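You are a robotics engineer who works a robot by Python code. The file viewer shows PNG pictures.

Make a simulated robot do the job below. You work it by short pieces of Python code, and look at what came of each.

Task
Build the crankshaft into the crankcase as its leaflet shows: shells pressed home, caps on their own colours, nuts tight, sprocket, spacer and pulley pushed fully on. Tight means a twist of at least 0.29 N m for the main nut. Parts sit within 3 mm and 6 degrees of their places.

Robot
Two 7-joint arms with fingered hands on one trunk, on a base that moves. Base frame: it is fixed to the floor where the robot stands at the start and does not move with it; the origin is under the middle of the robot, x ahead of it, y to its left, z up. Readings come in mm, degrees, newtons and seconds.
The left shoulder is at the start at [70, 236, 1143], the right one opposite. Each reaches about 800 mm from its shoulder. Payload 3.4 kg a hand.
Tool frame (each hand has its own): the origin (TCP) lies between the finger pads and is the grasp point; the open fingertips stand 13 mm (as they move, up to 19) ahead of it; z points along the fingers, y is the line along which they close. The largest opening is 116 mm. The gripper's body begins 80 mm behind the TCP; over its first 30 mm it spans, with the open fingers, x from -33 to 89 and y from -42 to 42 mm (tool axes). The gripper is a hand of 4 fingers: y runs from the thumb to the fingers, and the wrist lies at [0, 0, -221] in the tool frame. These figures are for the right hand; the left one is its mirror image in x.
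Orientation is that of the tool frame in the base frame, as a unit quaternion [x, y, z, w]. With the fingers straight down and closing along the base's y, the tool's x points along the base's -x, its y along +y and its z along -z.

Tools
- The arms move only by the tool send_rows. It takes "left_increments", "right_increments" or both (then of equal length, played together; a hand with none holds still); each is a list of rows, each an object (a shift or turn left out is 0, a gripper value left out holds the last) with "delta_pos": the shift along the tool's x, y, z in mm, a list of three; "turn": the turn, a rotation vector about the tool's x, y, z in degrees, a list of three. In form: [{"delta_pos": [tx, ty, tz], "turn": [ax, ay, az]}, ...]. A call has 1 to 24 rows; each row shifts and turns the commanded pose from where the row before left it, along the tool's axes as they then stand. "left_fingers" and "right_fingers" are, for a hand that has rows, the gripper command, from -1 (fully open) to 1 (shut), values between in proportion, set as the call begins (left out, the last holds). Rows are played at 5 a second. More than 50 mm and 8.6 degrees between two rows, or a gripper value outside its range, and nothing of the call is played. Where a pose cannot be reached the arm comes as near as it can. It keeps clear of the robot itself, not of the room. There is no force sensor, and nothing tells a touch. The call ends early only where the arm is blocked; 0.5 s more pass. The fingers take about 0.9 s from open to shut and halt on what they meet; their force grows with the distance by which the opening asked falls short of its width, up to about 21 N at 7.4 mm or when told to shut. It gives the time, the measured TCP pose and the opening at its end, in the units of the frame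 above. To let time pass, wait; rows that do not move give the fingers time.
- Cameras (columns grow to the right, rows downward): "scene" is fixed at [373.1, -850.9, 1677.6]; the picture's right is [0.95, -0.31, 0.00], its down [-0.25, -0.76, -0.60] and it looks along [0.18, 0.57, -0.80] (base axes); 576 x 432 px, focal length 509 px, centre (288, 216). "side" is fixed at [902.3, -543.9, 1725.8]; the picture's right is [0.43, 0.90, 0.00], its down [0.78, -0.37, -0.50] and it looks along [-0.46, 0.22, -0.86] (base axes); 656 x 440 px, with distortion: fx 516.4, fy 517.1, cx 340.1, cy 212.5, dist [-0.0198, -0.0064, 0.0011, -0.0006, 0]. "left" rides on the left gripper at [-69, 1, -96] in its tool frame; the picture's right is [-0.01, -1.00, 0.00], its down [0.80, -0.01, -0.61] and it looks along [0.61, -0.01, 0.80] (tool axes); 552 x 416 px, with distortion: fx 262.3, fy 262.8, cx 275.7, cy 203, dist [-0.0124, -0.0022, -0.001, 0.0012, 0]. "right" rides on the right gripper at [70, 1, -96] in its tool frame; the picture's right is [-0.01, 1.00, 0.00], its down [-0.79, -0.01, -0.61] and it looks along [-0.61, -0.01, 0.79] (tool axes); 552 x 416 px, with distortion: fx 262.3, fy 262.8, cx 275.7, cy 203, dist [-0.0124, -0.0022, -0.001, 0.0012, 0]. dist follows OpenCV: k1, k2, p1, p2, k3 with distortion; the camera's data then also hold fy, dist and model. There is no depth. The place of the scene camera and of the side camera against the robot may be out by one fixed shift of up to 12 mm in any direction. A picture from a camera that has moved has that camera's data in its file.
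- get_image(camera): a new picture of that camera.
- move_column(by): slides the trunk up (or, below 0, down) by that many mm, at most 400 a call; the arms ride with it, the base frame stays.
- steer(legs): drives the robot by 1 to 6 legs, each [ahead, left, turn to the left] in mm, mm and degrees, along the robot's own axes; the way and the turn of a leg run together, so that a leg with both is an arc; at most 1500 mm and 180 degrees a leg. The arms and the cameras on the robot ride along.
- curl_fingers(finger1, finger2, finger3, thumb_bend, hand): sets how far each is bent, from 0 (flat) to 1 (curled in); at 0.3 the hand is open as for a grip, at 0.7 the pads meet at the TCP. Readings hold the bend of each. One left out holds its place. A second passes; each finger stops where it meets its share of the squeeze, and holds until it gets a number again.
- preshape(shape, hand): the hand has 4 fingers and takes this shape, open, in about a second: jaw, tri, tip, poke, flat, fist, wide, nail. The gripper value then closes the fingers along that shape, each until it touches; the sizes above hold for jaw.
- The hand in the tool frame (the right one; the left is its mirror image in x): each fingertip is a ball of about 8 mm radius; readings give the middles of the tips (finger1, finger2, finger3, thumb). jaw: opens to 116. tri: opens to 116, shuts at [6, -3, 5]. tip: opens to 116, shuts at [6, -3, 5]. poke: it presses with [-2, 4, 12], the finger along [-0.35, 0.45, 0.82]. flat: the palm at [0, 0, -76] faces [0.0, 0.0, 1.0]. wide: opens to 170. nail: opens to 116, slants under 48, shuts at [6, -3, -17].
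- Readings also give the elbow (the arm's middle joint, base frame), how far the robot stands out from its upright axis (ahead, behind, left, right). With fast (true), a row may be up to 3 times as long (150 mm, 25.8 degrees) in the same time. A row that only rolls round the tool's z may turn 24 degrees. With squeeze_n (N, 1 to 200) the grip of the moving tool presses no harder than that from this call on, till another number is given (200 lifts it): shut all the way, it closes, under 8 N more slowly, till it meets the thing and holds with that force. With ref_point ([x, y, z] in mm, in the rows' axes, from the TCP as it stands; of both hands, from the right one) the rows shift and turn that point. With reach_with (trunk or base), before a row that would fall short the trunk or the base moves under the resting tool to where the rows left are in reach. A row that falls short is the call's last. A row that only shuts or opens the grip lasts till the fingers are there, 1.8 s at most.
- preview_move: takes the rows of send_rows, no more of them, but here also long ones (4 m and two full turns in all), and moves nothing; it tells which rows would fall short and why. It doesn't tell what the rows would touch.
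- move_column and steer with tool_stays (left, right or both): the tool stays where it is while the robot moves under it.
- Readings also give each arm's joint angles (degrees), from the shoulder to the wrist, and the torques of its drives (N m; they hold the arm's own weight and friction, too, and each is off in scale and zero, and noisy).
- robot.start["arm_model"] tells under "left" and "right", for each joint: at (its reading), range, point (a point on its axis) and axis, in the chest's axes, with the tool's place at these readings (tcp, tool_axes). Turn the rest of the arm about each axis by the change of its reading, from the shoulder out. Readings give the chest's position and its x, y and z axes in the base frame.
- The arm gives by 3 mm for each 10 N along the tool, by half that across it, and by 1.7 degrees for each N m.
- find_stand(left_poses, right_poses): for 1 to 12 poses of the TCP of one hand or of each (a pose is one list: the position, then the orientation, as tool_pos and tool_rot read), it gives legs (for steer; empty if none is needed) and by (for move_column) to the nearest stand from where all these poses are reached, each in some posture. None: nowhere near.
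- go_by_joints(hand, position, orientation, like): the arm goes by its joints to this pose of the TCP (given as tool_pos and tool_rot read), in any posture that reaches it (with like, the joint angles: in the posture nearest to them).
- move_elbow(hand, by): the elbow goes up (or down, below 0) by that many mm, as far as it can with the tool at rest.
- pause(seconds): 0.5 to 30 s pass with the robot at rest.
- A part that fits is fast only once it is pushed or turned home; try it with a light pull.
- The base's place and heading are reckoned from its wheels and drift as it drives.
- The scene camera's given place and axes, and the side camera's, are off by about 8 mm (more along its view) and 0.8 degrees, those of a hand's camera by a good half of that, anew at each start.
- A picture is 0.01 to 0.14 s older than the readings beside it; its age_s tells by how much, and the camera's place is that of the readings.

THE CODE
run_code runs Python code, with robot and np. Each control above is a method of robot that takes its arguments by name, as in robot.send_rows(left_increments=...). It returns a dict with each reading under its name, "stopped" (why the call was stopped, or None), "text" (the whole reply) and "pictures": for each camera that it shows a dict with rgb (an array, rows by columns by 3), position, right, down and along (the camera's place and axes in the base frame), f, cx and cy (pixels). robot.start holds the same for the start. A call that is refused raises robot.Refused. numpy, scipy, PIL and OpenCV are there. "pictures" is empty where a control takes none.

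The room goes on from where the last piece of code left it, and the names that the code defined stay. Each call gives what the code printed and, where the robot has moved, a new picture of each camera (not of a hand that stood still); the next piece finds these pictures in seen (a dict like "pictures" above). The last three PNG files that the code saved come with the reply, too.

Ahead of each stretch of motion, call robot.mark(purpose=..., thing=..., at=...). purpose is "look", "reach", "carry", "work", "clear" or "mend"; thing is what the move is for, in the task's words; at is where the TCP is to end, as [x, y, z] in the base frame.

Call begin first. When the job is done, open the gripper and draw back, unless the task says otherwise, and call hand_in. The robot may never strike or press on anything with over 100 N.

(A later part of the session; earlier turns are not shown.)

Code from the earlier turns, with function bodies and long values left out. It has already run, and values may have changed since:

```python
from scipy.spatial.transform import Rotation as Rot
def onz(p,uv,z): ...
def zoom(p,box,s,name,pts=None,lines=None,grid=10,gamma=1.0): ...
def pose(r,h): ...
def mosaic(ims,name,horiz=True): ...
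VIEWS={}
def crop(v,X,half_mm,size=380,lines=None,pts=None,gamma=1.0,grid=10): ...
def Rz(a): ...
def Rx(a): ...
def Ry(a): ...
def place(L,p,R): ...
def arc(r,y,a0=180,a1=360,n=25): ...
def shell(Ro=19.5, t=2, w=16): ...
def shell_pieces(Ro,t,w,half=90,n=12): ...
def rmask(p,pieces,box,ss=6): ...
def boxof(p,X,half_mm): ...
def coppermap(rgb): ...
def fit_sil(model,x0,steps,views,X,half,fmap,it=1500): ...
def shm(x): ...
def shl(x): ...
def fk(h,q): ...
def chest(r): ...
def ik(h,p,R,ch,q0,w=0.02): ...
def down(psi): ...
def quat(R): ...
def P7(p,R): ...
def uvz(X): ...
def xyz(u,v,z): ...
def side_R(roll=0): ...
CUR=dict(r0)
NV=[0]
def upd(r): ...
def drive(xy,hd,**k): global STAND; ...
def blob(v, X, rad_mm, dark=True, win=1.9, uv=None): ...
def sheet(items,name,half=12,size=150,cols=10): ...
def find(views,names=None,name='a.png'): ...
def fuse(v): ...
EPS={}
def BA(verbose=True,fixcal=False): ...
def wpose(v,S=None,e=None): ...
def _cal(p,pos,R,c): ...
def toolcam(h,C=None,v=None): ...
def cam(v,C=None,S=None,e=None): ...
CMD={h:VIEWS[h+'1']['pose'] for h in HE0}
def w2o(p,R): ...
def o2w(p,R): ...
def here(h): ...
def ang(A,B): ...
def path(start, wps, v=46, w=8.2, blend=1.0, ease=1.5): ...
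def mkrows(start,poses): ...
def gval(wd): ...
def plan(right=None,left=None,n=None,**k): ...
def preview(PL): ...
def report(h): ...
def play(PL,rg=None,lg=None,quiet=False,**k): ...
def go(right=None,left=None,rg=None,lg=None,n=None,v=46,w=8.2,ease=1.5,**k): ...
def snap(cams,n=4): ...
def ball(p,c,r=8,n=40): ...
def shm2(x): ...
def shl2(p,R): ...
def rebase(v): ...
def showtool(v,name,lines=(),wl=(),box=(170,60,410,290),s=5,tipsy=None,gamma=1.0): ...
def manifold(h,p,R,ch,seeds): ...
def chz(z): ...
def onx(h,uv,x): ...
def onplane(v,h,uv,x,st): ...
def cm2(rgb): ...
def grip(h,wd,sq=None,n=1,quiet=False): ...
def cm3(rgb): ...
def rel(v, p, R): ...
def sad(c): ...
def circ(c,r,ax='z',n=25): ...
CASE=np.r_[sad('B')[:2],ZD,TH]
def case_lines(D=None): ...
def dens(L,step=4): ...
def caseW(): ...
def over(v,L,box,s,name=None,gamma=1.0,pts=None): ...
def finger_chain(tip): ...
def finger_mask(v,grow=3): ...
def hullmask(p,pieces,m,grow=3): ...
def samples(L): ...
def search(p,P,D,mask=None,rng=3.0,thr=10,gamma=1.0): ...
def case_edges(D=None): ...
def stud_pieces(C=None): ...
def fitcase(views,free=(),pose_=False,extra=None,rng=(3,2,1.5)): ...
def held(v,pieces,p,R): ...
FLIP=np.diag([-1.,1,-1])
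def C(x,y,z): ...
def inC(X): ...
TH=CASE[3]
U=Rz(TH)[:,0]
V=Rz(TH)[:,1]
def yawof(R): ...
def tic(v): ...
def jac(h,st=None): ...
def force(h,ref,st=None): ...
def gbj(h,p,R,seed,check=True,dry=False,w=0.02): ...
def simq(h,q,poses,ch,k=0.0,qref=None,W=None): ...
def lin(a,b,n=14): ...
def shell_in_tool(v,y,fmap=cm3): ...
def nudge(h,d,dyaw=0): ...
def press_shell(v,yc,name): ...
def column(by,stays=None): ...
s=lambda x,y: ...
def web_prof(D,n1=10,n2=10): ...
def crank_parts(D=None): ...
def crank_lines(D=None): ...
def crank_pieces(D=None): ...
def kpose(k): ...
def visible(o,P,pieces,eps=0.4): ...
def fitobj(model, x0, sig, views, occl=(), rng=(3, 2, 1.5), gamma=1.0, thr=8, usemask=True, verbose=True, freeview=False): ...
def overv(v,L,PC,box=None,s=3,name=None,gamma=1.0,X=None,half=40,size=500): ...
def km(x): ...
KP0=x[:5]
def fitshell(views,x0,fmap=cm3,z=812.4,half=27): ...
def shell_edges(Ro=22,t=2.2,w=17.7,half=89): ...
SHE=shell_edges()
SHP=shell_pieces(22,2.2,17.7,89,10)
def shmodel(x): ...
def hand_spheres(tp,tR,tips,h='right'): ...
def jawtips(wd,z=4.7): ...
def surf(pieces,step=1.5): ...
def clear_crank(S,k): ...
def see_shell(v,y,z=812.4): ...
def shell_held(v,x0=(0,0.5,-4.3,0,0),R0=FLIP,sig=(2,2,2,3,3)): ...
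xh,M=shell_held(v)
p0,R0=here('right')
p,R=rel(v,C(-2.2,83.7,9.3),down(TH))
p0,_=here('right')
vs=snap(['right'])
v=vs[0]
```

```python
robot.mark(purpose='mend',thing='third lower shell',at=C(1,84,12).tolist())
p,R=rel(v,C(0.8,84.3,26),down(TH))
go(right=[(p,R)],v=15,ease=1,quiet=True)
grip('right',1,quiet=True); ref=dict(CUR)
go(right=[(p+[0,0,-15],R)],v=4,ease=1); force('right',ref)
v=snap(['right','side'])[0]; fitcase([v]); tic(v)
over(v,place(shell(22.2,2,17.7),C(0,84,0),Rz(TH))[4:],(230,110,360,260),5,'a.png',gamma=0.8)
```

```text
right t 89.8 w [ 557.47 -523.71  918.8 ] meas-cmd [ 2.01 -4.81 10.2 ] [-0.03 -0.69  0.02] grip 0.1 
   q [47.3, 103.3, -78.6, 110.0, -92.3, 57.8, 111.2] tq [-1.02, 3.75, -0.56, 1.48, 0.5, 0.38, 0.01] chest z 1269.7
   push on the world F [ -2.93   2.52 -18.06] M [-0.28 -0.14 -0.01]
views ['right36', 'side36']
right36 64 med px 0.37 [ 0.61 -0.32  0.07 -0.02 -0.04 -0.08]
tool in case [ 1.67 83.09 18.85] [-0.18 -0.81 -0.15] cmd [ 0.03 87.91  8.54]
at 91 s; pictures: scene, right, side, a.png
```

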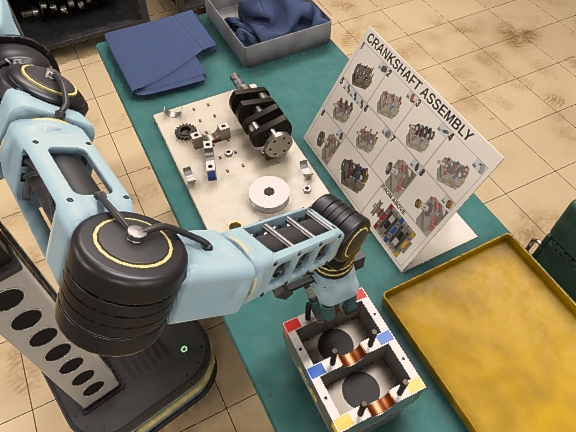

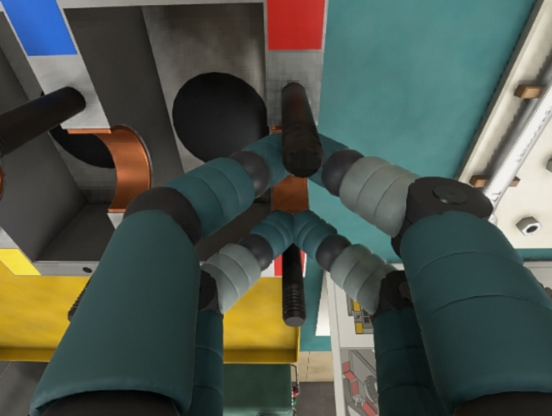

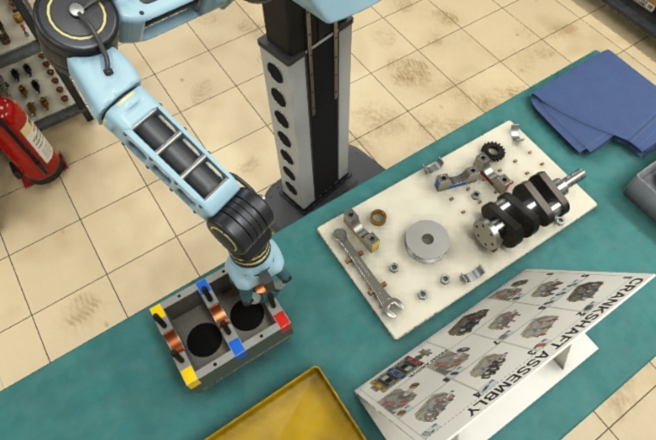

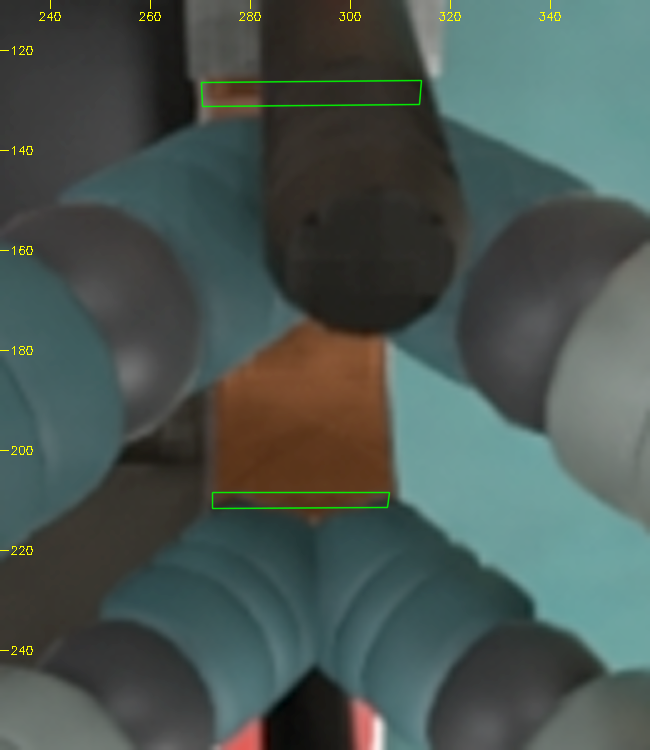

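```python
go(right=[(p+[0,0,-2],R)],v=8,ease=1,quiet=True)
grip('right',30)
v=snap(['right','side','scene'])[0]; fitcase([v]); tic(v)
def seat_fit(v,yc,roll,views=None):
    def m(x):
        R=Rz(TH+x[3])@Ry(x[4])@Rx(x[5]); return place(SHE,C(*x[:3]),R),place(SHP,C(*x[:3]),R)
    x=fitobj(m,[0,yc,0,0,roll,0],[.7,2,.7,3,10,2],views or [v],occl=stud_pieces(),rng=(4,3,2,1.5)); return x,m(x)
x,M=seat_fit(v,84,-13)
mosaic([overv(v,M[0],M[1]+stud_pieces(),box=(230,90,360,250),s=5,gamma=0.8),zoom(VIEWS[v]['pic'],(230,90,360,250),5,None,gamma=0.8,grid=20),crop('side%d'%NV[0],C(0,84,0),45,400)],'a.png')
```

```text
right t 95.8 w [ 556.37 -523.11  923.8 ] meas-cmd [ 0.91 -4.21  2.2 ] [0.04 0.   0.25] grip 29.2 
   q [47.5, 103.8, -77.6, 110.5, -91.4, 59.5, 110.9] tq [3.82, 7.5, 5.02, 0.07, 0.03, 0.02, 0.01] chest z 1269.8
   tips [[19.2, 23.1, 5.2], [-18.9, 23.0, 4.2], [-19.0, -22.8, 4.9], [18.1, -22.7, 5.2]]
views ['right37', 'side37', 'scene37']
right37 96 med px 0.32 [ 0.97 -1.39 -0.08  0.03  0.03 -0.47]
tool in case [ 1.94 82.21 24.33] [-0.14  0.13 -0.32] cmd [ 0.03 87.91 21.54]
fit [-5.2  83.24 11.23 -0.05  1.73  0.05] ['right37 64 0.16']
at 96 s; pictures: scene, right, side, a.png
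```

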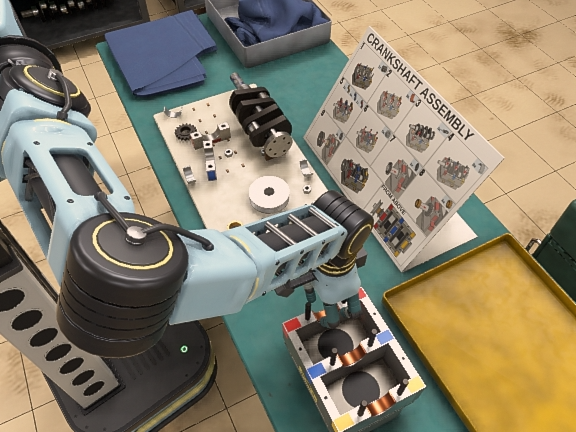

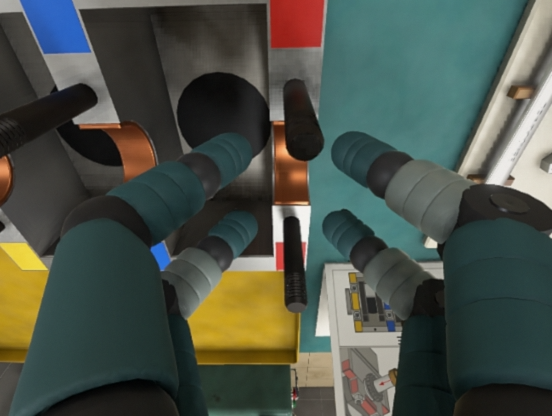

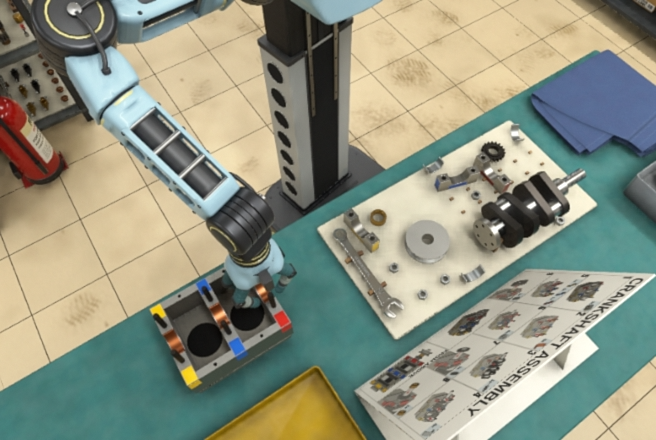

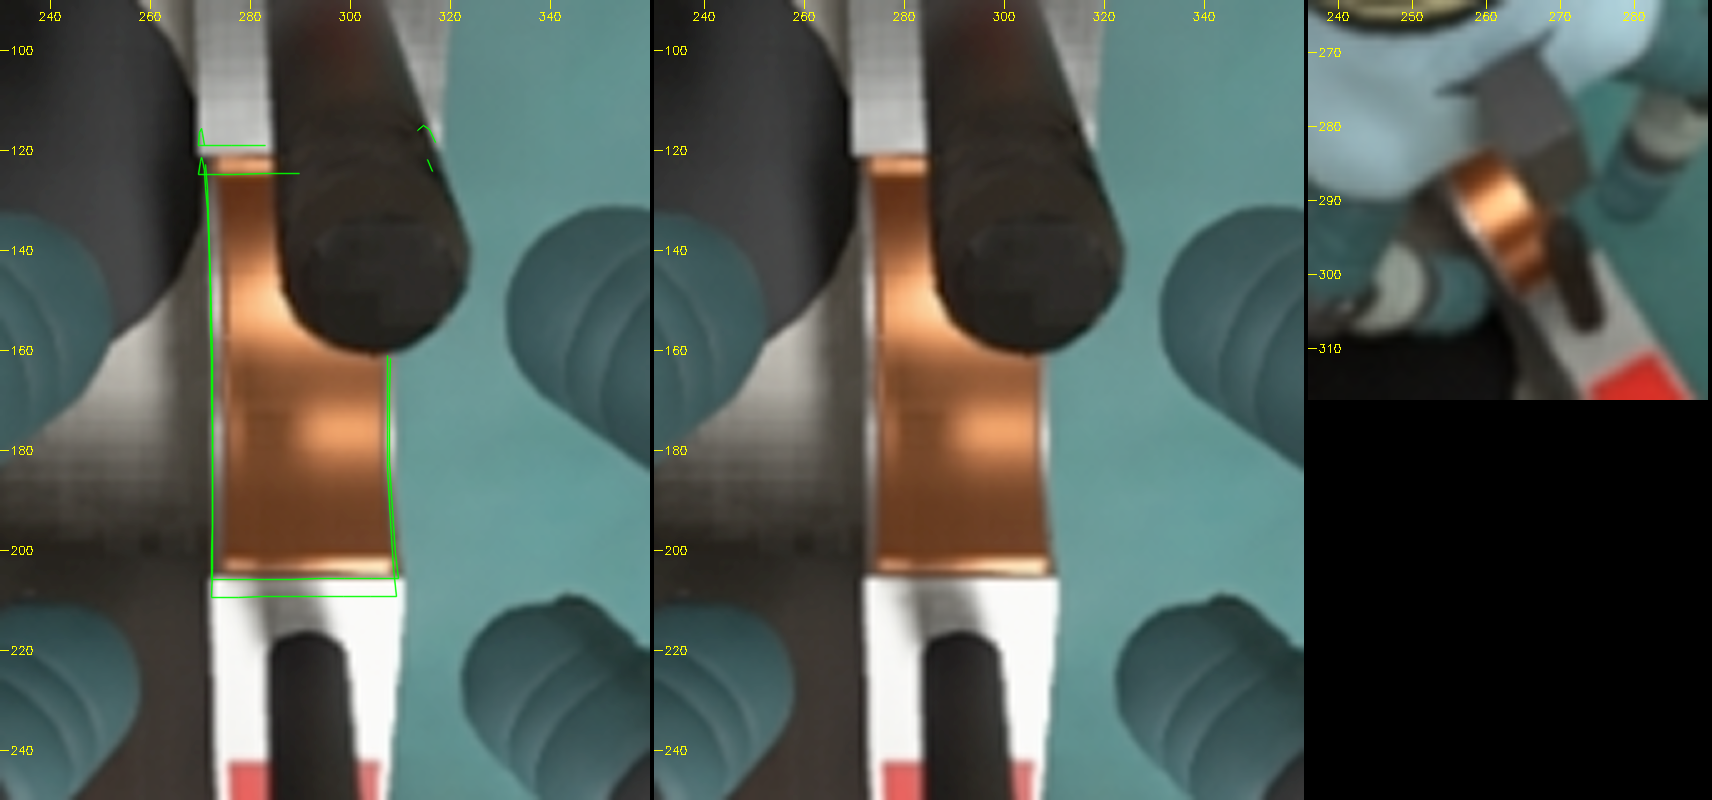

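```python
press_shell(v,84,'third lower shell')
```

```text
[[18.9, 10.1, 5.1], [-18.9, 23.0, 4.2], [-19.0, -22.8, 4.9], [17.9, -7.8, 5.3]]
right t 99.6 w [ 573.29 -518.18  893.1 ] meas-cmd [ 1.14 -3.26  9.33] [-0.7   0.44 -0.07] grip 0.9 
   q [45.7, 96.8, -78.0, 103.7, -93.6, 58.4, 111.2] tq [0.46, 2.39, -0.12, 1.68, 0.9, -0.36, 0.09] chest z 1271.1
   push on the world F [ -0.01   3.69 -19.91] M [ 0.17  0.14 -0.08]
views ['right38']
right38 30 med px 0.42 [ 0.12  0.23  1.06  0.    0.03 -0.13]
tool in case [18.16 86.03 -4.97] [-0.69  0.4   0.06] cmd [ 17.09  89.7  -16.29]
at 100 s; pictures: scene, right, side, a.png
```

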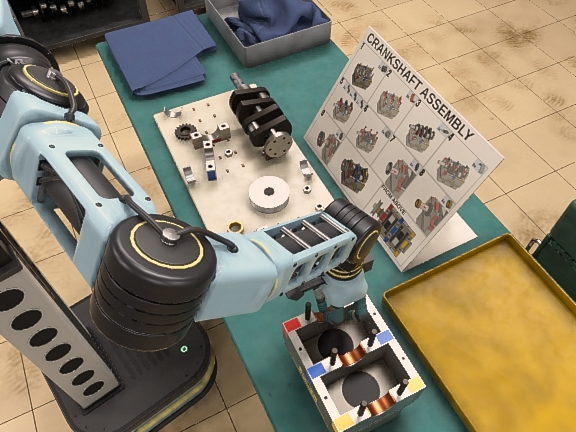

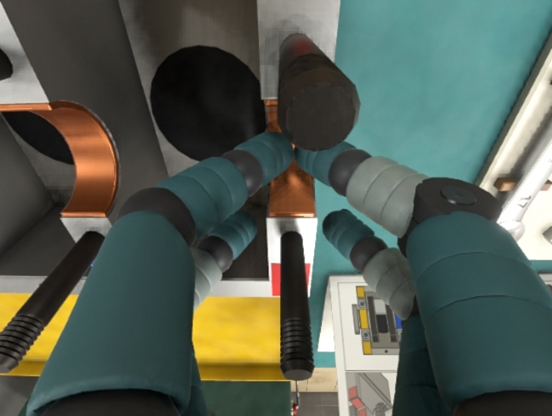

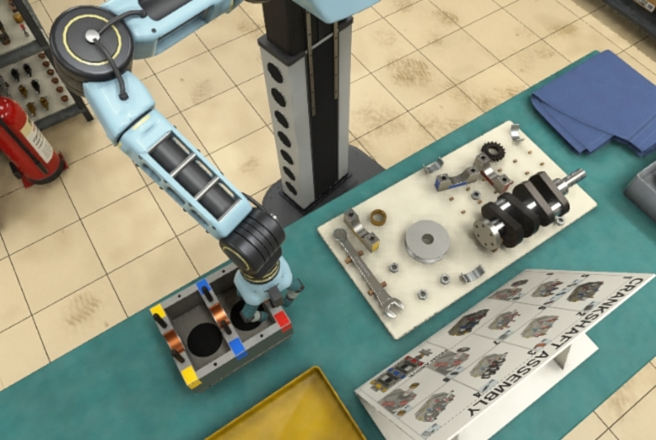

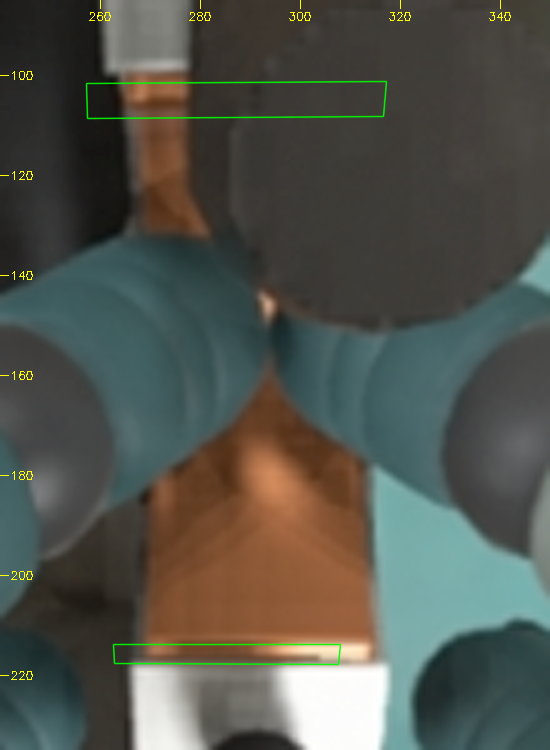

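```python
m=np.mean([EPS['right%d'%i][:3] for i in(11,12,13,15,17,19,23,24,26,34)],0); print(m)
CASE[:3]-=m; ZD=CASE[2]
for k in list(EPS):
    if k.startswith('right') and int(k[5:])>=11: EPS[k]=EPS[k]-np.r_[m,0,0,0]
robot.mark(purpose='clear',thing='third lower shell',at=C(19,84,80).tolist())
p0,R0=here('right')
go(right=[(p0+[0,0,18],R0,10),(np.r_[p0[:2],ZD+72],R0)],rg=31,squeeze_n=200)
v=snap(['right'])[0]; fitcase([v],rng=(5,3,2,1.5)); tic(v)
mosaic([crop(v,C(0,84,-8),32,500),crop(v,C(0,0,-8),32,500)],'a.png')
tp,tR=wpose(v); cp,cR=here('right'); print('drift',tp-cp,Rot.from_matrix(tR@cR.T).as_rotvec(degrees=True))
```

```text
[ 0.13 -1.14  0.75]
right t 101.3 w [ 574.38 -519.99  972.7 ] meas-cmd [ 2.24 -5.06  1.38] [-0.09 -0.09 -0.07] grip 31.2 
   q [51.2, 105.4, -71.2, 110.7, -87.6, 68.8, 109.1] tq [4.59, 8.0, 5.81, 0.01, 0.12, 0.09, -0.01] chest z 1265.6
views ['right39']
right39 115 med px 0.24 [ 0.83 -0.86 -0.08  0.22 -0.06 -0.41]
tool in case [19.61 81.58 73.94] [ 0.09 -0.22 -0.24] cmd [17.07 88.56 72.  ]
drift [ 3.42 -6.59  1.94] [ 0.1  -0.07 -0.44]
at 101 s; pictures: scene, right, side, a.png
```

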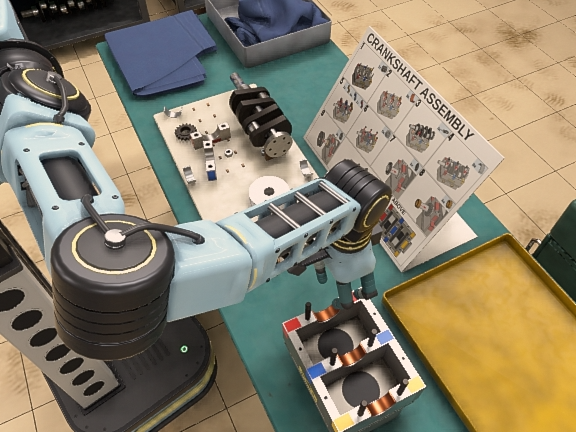

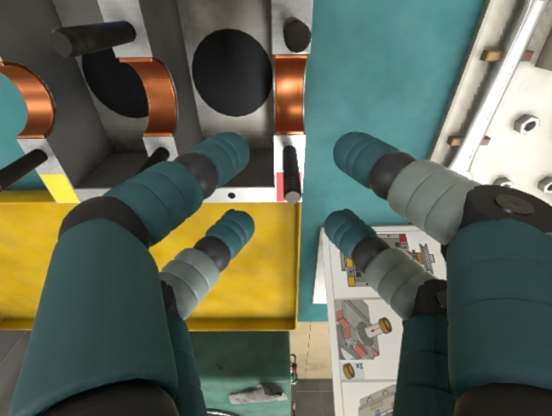

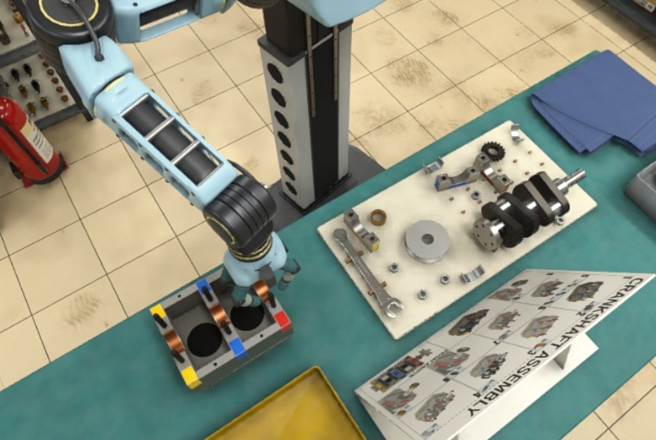

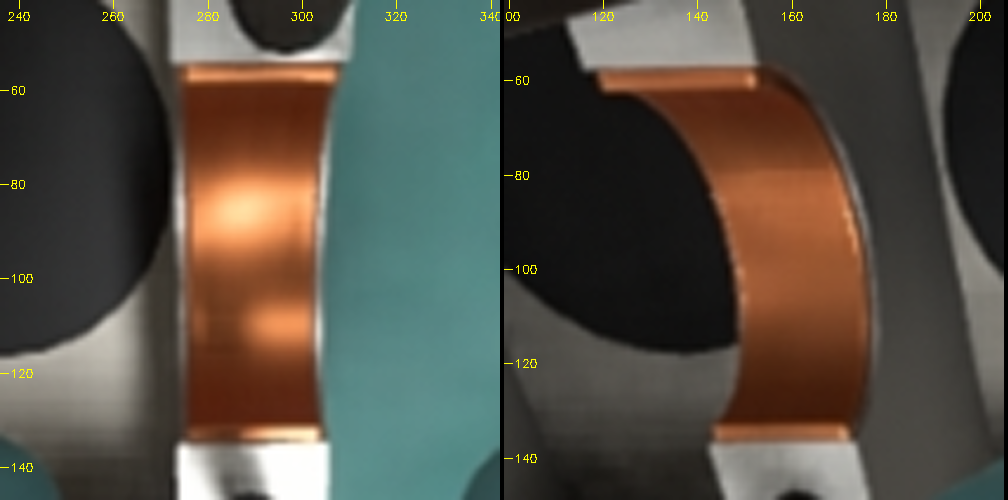

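```python
rebase('right39')
def casemodel(x): return place(case_edges(),x[:3],Rz(x[3])),stud_pieces(x)
for w in('side0','side20','side29',snap(['side'])[0]):
    print(w,fitobj(casemodel,CASE,[3,3,.01,1],[w],verbose=False)-CASE)
for w in('right35','right37','right39'):
    V_=VIEWS[w]; print(w,V_['pose'][0]-V_['raw'][0],Rot.from_matrix(V_['pose'][1]@V_['raw'][1].T).as_rotvec(degrees=True))
GK=KP0[:3]+[0,0,10.5]; RK=down(KP0[3]+90)
for wd in(116,101): print(wd,clear_crank(hand_spheres(GK,RK,jawtips(wd)),KP0).reshape(4,-1).min(1))
PL=plan(right=[(C(19,110,95),down(TH+6)),(xyz(560,-300,990),down(60)),(GK+[0,0,110],RK),(GK+[0,0,70],RK,25)])
print([q.round(0) for q in simq('right',CUR['right_joint angles'],PL['right']+lin(PL['right'][-1],w2o(GK,RK),4),chest(CUR))[3::4]])
```

```text
views ['side40']
side0 [-0.19 -1.17  0.    0.04]
side20 [-0.18 -1.11  0.    0.02]
side29 [-0.18 -1.12  0.    0.02]
side40 [-0.35 -0.32  0.    0.44]
right35 [-0.55 -0.49 -0.35] [-0.05  0.04 -0.02]
right37 [0.77 0.2  0.68] [-0.05  0.11  0.02]
right39 [ 0.38 -0.66  0.63] [-0.03  0.08  0.03]
116 [6.82 7.56 6.67 7.6 ]
101 [-0.45  1.   -0.62  0.96]
[array([ 54.,  87., -63., 118., -96.,  83., 108.]), array([  63.,   50.,  -67.,  106., -106.,   96.,   98.]), array([  71.,   14.,  -75.,   73., -111.,   93.,   73.]), array([  67.,    5.,  -79.,   58., -114.,   85.,   65.])]
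at 101 s; pictures: none, as the robot has not moved
```

```python
SB=np.array([-0.18,-1.13,0,0.025])
def setcase(x):
    global TH,U,V,ZD
    CASE[:]=x; ZD=CASE[2]; TH=CASE[3]; U=Rz(TH)[:,0]; V=Rz(TH)[:,1]
TH0=7.4
def uvz(X): return Rz(TH0).T@np.array(X,float)
def xyz(u,v,z): return Rz(TH0)@np.array([u,v,z],float)
def trackcase(w=None,apply=True):
    w=w or snap(['side'])[0]; x=fitobj(casemodel,CASE+SB,[3,3,.01,1],[w],verbose=False)-SB; print('case moved',x-CASE)
    if apply: setcase(x)
trackcase('side40'); EPS.pop('right39'); fitcase(['right39'],rng=(5,3,2,1.5)); rebase('right39')
robot.mark(purpose='reach',thing='crankshaft',at=GK.tolist())
go(right=[(C(19,110,95),down(TH+6)),(xyz(560,-300,990),down(60)),(GK+[0,0,110],RK),(GK+[0,0,65],RK,25)],rg=116)
v=snap(['right','side'])[0]
def kmodel(k): pz=kpose(k); return place(KL,*pz),place(KPC,*pz)
KL=crank_lines(); KPC=crank_pieces()
k=fitobj(kmodel,KP0,[2,2,.5,.5,1],[v],gamma=0.6,rng=(5,3,2,1.5)); tp,tR=wpose(v); print('crank in tool',tR.T@(k[:3]-tp),yawof(tR)-k[3])
overv(v,*kmodel(k),box=(0,0,552,416),s=2,gamma=0.6,name='a.png')
```

```text
case moved [-0.17  0.81  0.    0.41]
right39 114 med px 0.24 [ 0.1  -0.   -0.07  0.22 -0.05 -0.01]
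right t 105.8 w [597.03  16.11 921.5 ] meas-cmd [0.32 0.98 0.6 ] [-0.17  0.15  0.15] grip 116.1 
   q [68.4, 5.7, -78.9, 60.4, -112.9, 86.9, 65.7] tq [14.47, -0.63, 4.83, 2.33, 0.08, 0.11, 0.0] chest z 1268.7
views ['right41', 'side41']
fit [596.42  15.6  845.58   7.49  -0.45] ['right41 180 0.30']
crank in tool [ 0.46  1.35 75.81] 90.14890360681814
at 106 s; pictures: scene, right, side, a.png
```

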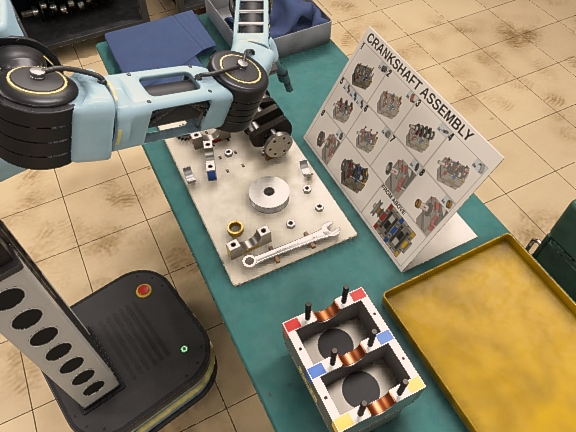

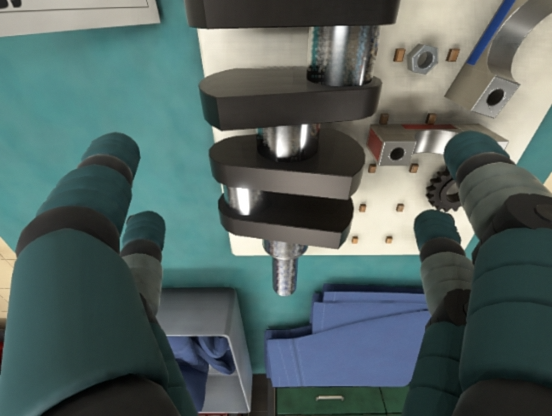

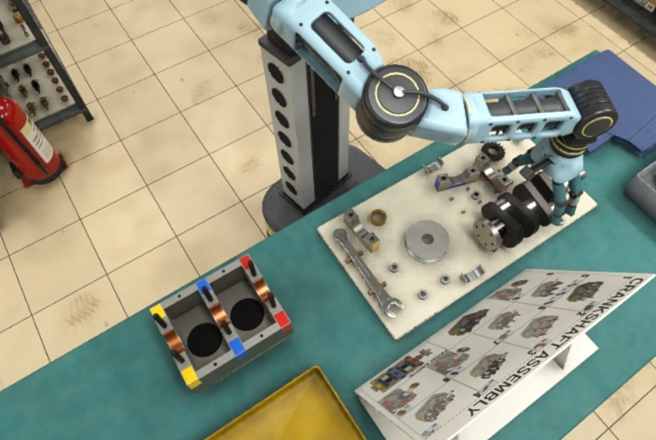

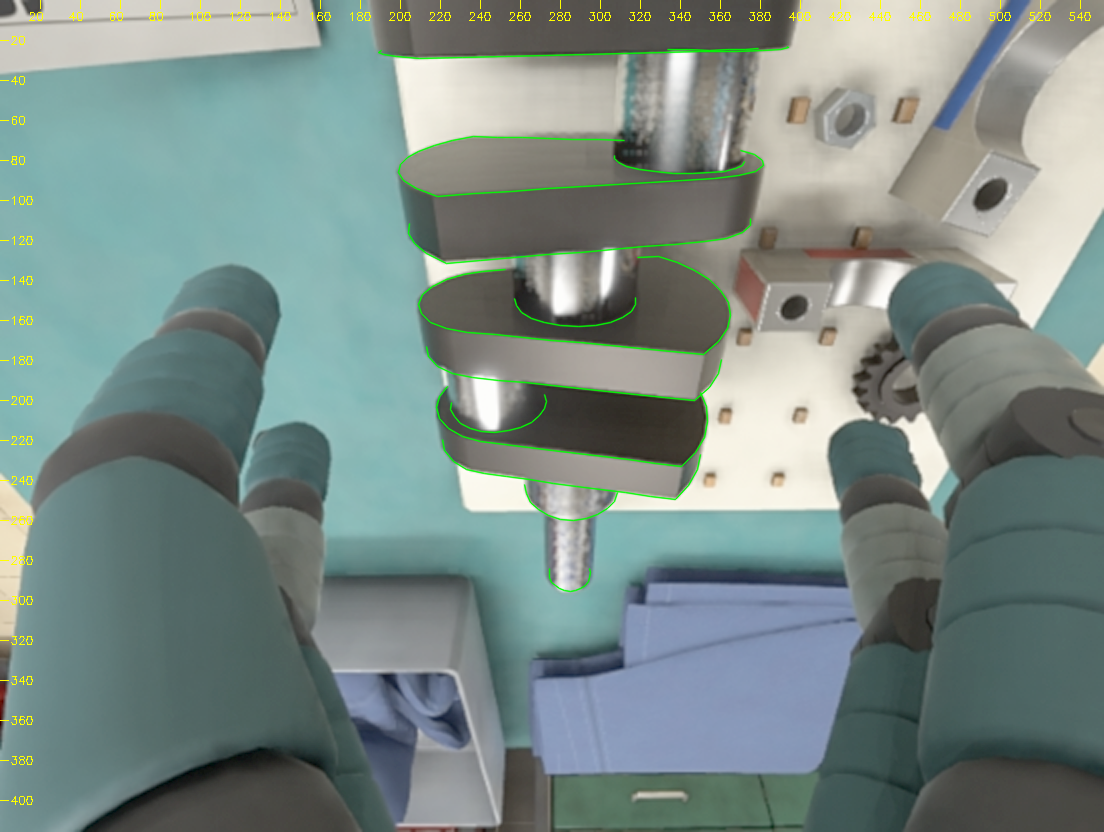

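```python
go(right=[nudge('right',[0.4,1.0,30]),nudge('right',[0.4,1.0,66.3])],v=16,ease=2)
v=snap(['right'])[0]
def see_crank(v,k,sig=(2,2,1.5,.7,2)):
    k=fitobj(kmodel,k,sig,[v],gamma=0.6,rng=(5,3,2,1.5)); tp,tR=wpose(v); d=tR.T@(k[:3]-tp); print('crank in tool',d,'dyaw %.2f'%(yawof(tR)-k[3])); return k,d
k,d=see_crank(v,k)
if abs(d[0])<2 and abs(d[1])<2.5 and 7<d[2]<12:
    grip('right',0,sq=200,n=2); v=snap(['right'])[0]; k,d=see_crank(v,k)
overv(v,*kmodel(k),box=(0,0,552,416),s=2,gamma=0.6,name='a.png')
```

```text
right t 107.7 w [596.13  16.12 854.2 ] meas-cmd [ 0.35  1.51 -0.4 ] [-0.26  0.23  0.15] grip 116.1 
   q [63.4, 1.7, -81.8, 50.5, -115.2, 78.9, 61.9] tq [13.38, -0.82, 3.8, 2.7, -0.06, -0.06, 0.06] chest z 1268.7
views ['right42']
fit [597.33  15.72 845.84   7.65  -0.04] ['right42 121 0.45']
crank in tool [0.93 0.13 9.35] dyaw 89.98
right t 109.2 w [596.33  16.02 854.4 ] meas-cmd [ 0.55  1.41 -0.2 ] [-0.26  0.23  0.15] grip 96.9 
   q [63.4, 1.7, -81.8, 50.5, -115.2, 78.9, 61.9] tq [13.2, -1.91, 3.66, 2.6, 0.17, 0.12, 0.04] chest z 1268.7
   tips [[17.9, 56.4, 4.7], [-19.0, 54.3, 6.2], [-18.8, -55.8, 5.6], [19.6, -53.7, 5.9]]
views ['right43']
fit [597.28  15.73 845.51   7.56  -0.21] ['right43 107 0.44']
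crank in tool [0.75 0.34 9.84] dyaw 90.07
at 109 s; pictures: scene, right, side, a.png
```

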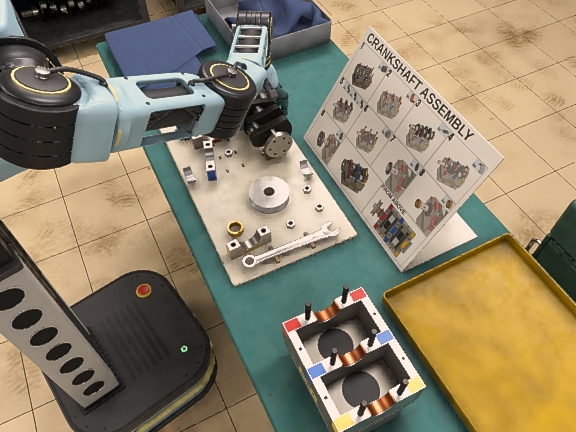

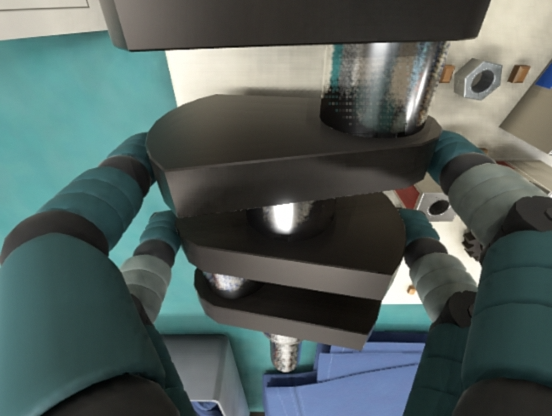

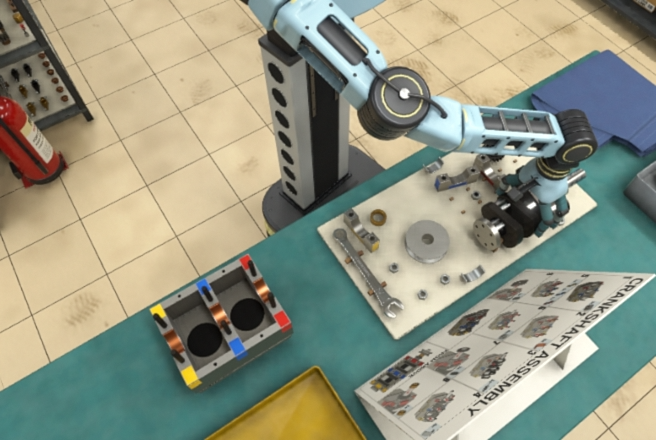

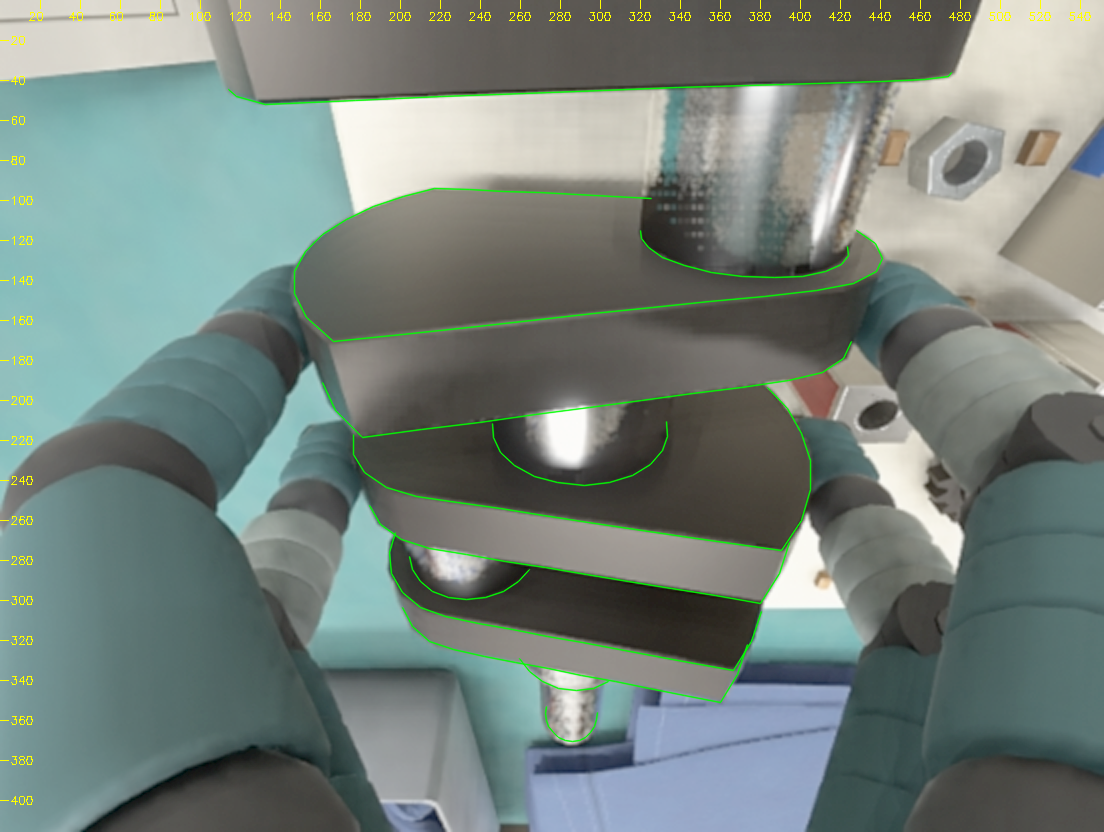

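```python
robot.mark(purpose='carry',thing='crankshaft',at=C(0,0,11).tolist())
ref=dict(CUR); p0,R0=here('right')
go(right=[(p0+[0,0,14],R0)],v=4,ease=1.5); force('right',ref); print(CUR['right_fingertips'])
v=snap(['right','side'])[0]
def kmodel6(x):
    R=Rz(x[3])@Rx(x[5])@Ry(x[4]); return place(KL,x[:3],R),place(KPC,x[:3],R)
def crank_held(v,x0,extra=[]):
    tp,tR=wpose(v)
    def m(x):
        R=tR@FLIP@Rz(-90+x[3])@Rx(x[5])@Ry(x[4]); p=tp+tR@x[:3]; return place(KL,p,R),place(KPC,p,R)
    x=fitobj(m,x0,[2,2,3,1,2,2],[v],gamma=0.6,rng=(6,4,2,1.5)); print('crank world',tp+tR@x[:3]); return x,m(x)
xk,M=crank_held(v,[0.7,0.3,10.5,0,0,0])
overv(v,*M,box=(0,0,552,416),s=2,gamma=0.6,name='a.png')
```

```text
right t 110.6 w [594.83  15.72 860.7 ] meas-cmd [-0.95  1.11 -7.9 ] [-0.26  0.23  0.15] grip 96.4 
   q [63.9, 2.9, -81.7, 53.3, -115.1, 80.0, 63.2] tq [21.83, -3.5, 8.22, 5.52, 0.43, 0.26, 0.06] chest z 1267.6
   push on the world F [-3.04 -3.59 21.43] M [ 0.78 -0.39 -0.02]
[[18.7, 54.9, 6.0], [-19.3, 53.4, 5.9], [-18.0, -54.8, 5.2], [19.6, -53.7, 5.9]]
views ['right44', 'side44']
fit [ 1.71  1.76  9.72 -0.47 -1.51 -0.47] ['right44 36 0.22']
crank world [594.41  14.44 851.35]
at 111 s; pictures: scene, right, side, a.png
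```

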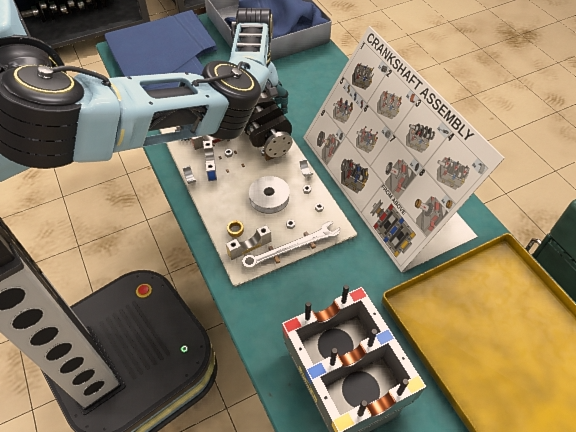

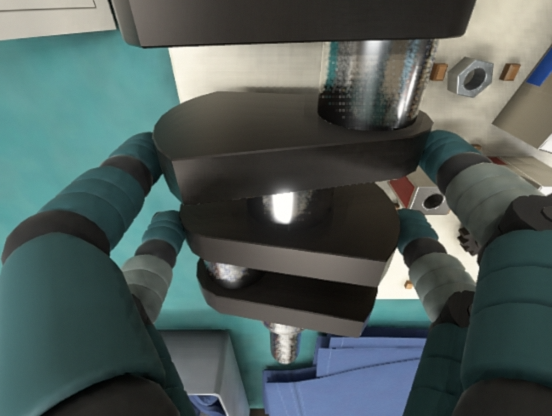

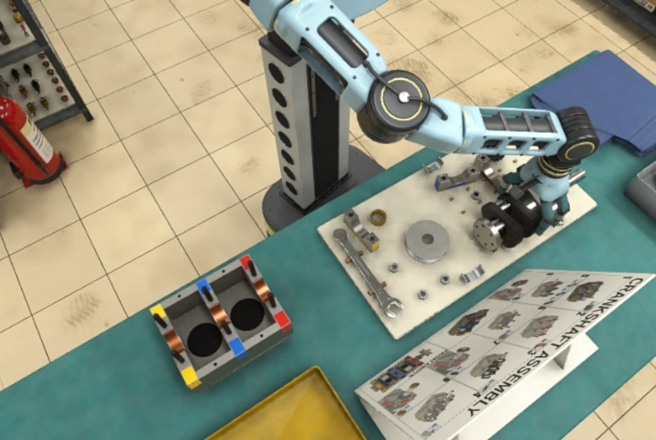

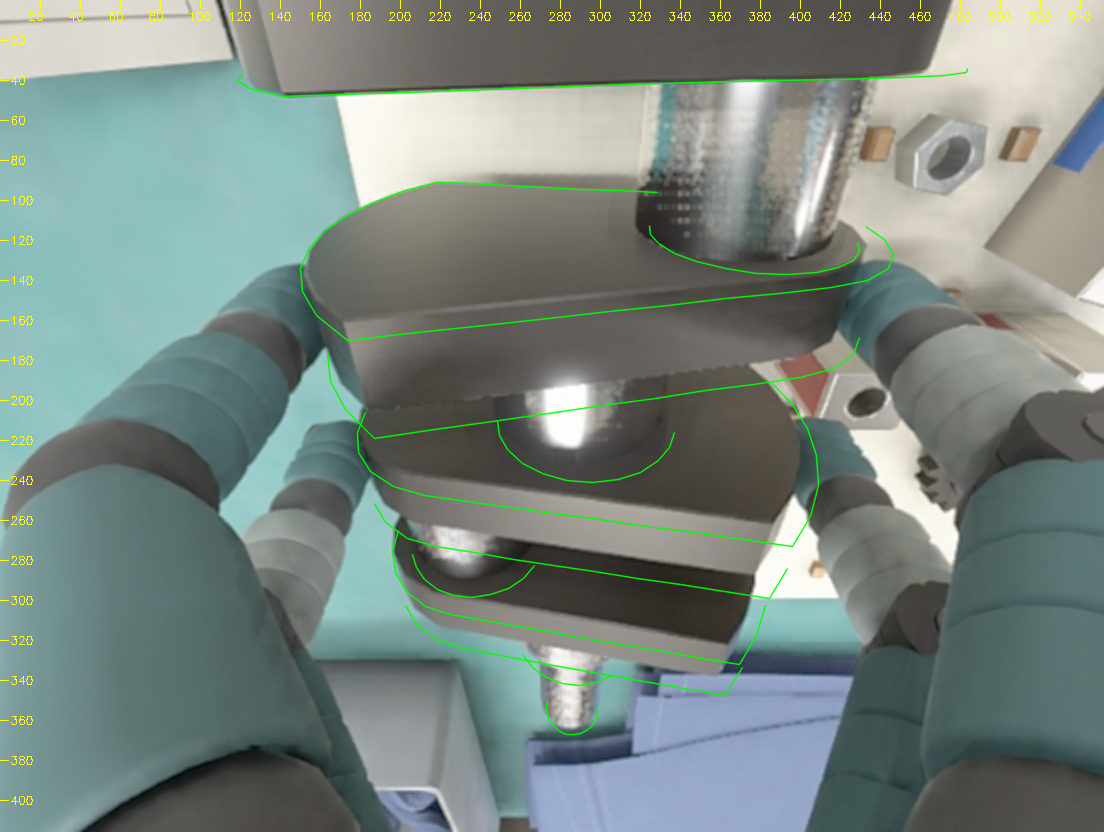

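```python
xk,M=crank_held(v,[0.7,0.3,16,0,0,0])
for w in('side0','side41','side44'): print(w,fitobj(kmodel6,np.r_[KP0,0],[2,2,2,1,2,1],[w],gamma=0.6,verbose=False))
overv(v,*M,box=(0,0,552,416),s=1.5,gamma=0.6,name='a.png')
```

```text
fit [ 0.67  0.23 15.66 -0.1  -0.78  0.24] ['right44 117 0.34']
crank world [595.78  15.63 845.4 ]
side0 [595.38  17.91 841.74   7.53   0.11  -0.07]
side41 [596.46  16.14 844.13   7.4   -0.6   -0.24]
side44 [596.06  16.58 843.2    7.47  -0.87  -0.06]
at 111 s; pictures: a.png
```

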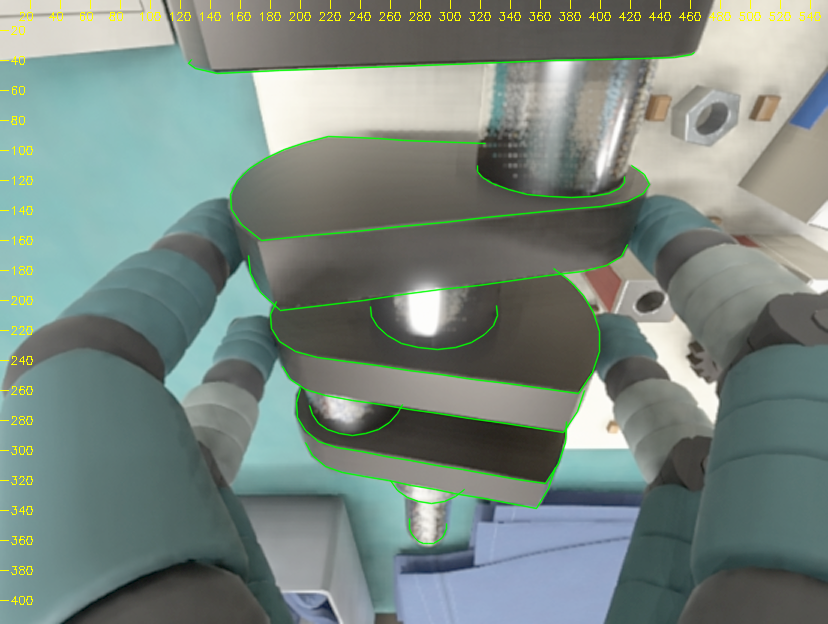

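```python
K0=np.array([596.4,15.6,845.5]); KY=7.5; KU,KV=Rz(KY)[:,0],Rz(KY)[:,1]
RF=down(KY+90)@Ry(-10); PF=K0-103*KV-[0,0,14.5]-RF@np.array([-19,0,5.])
RN=down(KY+90); PN=K0+132*KV-[0,0,5]
print(PF-K0,uvz(PF),uvz(PN))
KP0=np.r_[K0,KY,-0.4]
for wd in(116,82,62): print(wd,clear_crank(hand_spheres(PF,RF,jawtips(wd)),KP0).reshape(4,-1).min(1))
for wd in(50,17): print(wd,clear_crank(hand_spheres(PN,RN,jawtips(wd)),KP0).reshape(4,-1).min(1))
CMD['left']=pose(CUR,'left')
p0,R0=here('right')
PL=plan(right=[(K0-112*KV+[0,0,16],down(KY+90)@Ry(-6),30)],left=[(np.array([520,210,1060.]),down(55)),(PN+[0,0,130],RN),(PN+[0,0,60],RN,25)])
print([q.round(0) for q in simq('left',CUR['left_joint angles'],PL['left']+lin(PL['left'][-1],w2o(PN,RN),4),chest(CUR))[3::4]])
print(min(clear_crank(hand_spheres(*o2w(*P),jawtips(116)),KP0).min() for P in PL['right']))
print('extinguisher',uvz(onz(cam('side0'),[55,180],0)),uvz(onz(cam('side0'),[90,120],0)))
r=robot.preview_move(**{h+'_increments':mkrows(CMD[h],P) for h,P in PL.items()}); print(r['text'])
```

```text
[  16.   -121.53  -12.88] [ 593.66 -183.92  832.62] [593.21  70.66 840.5 ]
116 [36.51 18.77 18.74 36.5 ]
82 [29.95  8.98  9.02 29.97]
62 [26.15  0.03  0.07 26.13]
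50 [11.32 15.75 15.76 11.33]
17 [0.56 0.56 0.6  0.6 ]
[array([111.,  58., -96., 102., -77.,  99., -41.]), array([ 100.,   41., -102.,   89.,  -82.,   85.,   -7.]), array([  93.,   28., -104.,   76.,  -84.,   78.,   25.]), array([  84.,   20., -107.,   65.,  -87.,   70.,   33.]), array([  78.,   16., -108.,   58.,  -89.,   66.,   31.])]
9.2884249674395
extinguisher [-762.02 -999.25    0.  ] [-988.61 -774.45   -0.  ]
every row is in reach
left fingertips at the last pose, as now bent (base frame): [[509.0, 158.0, 894.0], [515.0, 120.0, 894.0], [645.0, 138.0, 894.0], [640.0, 176.0, 894.0]]
right fingertips at the last pose, as now bent (base frame): [[558.0, -118.0, 853.0], [554.0, -80.0, 857.0], [662.0, -66.0, 858.0], [666.0, -103.0, 854.0]]
at 111 s; pictures: scene, side
```

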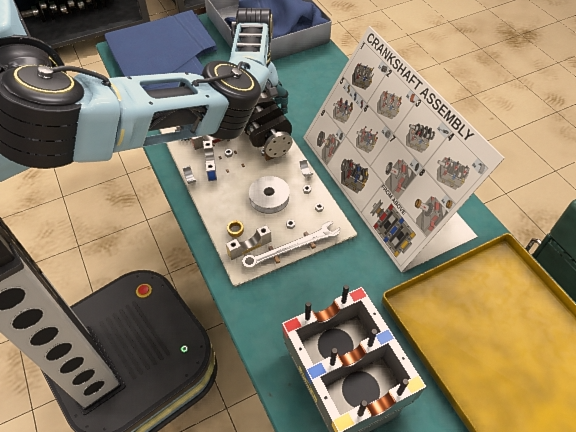

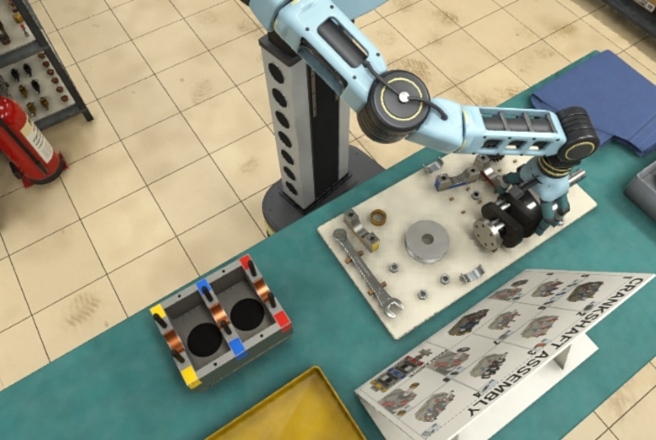

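```python
robot.mark(purpose='mend',thing='crankshaft',at=PF.tolist())
go(right=[(p0+[0,0,-7.5],R0)],v=8,ease=0.5,quiet=True)
grip('right',116,quiet=True)
go(right=[(K0-112*KV+[0,0,16],down(KY+90)@Ry(-6),30)],left=[(np.array([520,210,1060.]),down(55)),(PN+[0,0,130],RN),(PN+[0,0,60],RN,25)],lg=50)
vr,vl,vs_=snap(['right','left','side'])
k=fitobj(kmodel,KP0,[2,2,.5,.5,1],[vr],gamma=0.6,rng=(5,3,2,1.5))
k2=fitobj(kmodel,KP0,[2,2,.5,.5,1],[vl],gamma=0.6,rng=(6,4,2,1.5))
mosaic([overv(vr,*kmodel(k),box=(0,0,552,416),s=1.5,gamma=0.6),overv(vl,*kmodel(k2),box=(0,0,552,416),s=1.5,gamma=0.6)],'a.png')
```

```text
right t 117.2 w [608.13 -93.54 861.1 ] meas-cmd [-2.9   1.89 -0.4 ] [-0.15  0.06  0.12] grip 115.6 
   q [58.9, 30.4, -78.8, 81.3, -112.9, 75.7, 62.2] tq [12.78, 0.52, 5.27, 2.9, 0.04, 0.0, 0.05] chest z 1267.7
left t 117.2 w [577.83 145.9  899.1 ] meas-cmd [-1.34 -0.57 -1.4 ] [ 0.08  0.09 -0.22] grip 49.4 
   q [82.4, 20.0, -105.9, 64.6, -88.8, 70.2, 32.6] tq [10.15, 0.01, 4.76, -0.01, -0.06, 0.0, -0.03] chest z 1267.7
views ['right45', 'left45', 'side45']
fit [596.04  15.55 845.29   7.6    0.72] ['right45 112 0.32']
fit [595.66  14.89 843.61   7.68  -0.27] ['left45 191 0.39']
at 117 s; pictures: scene, right, left, side, a.png
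```

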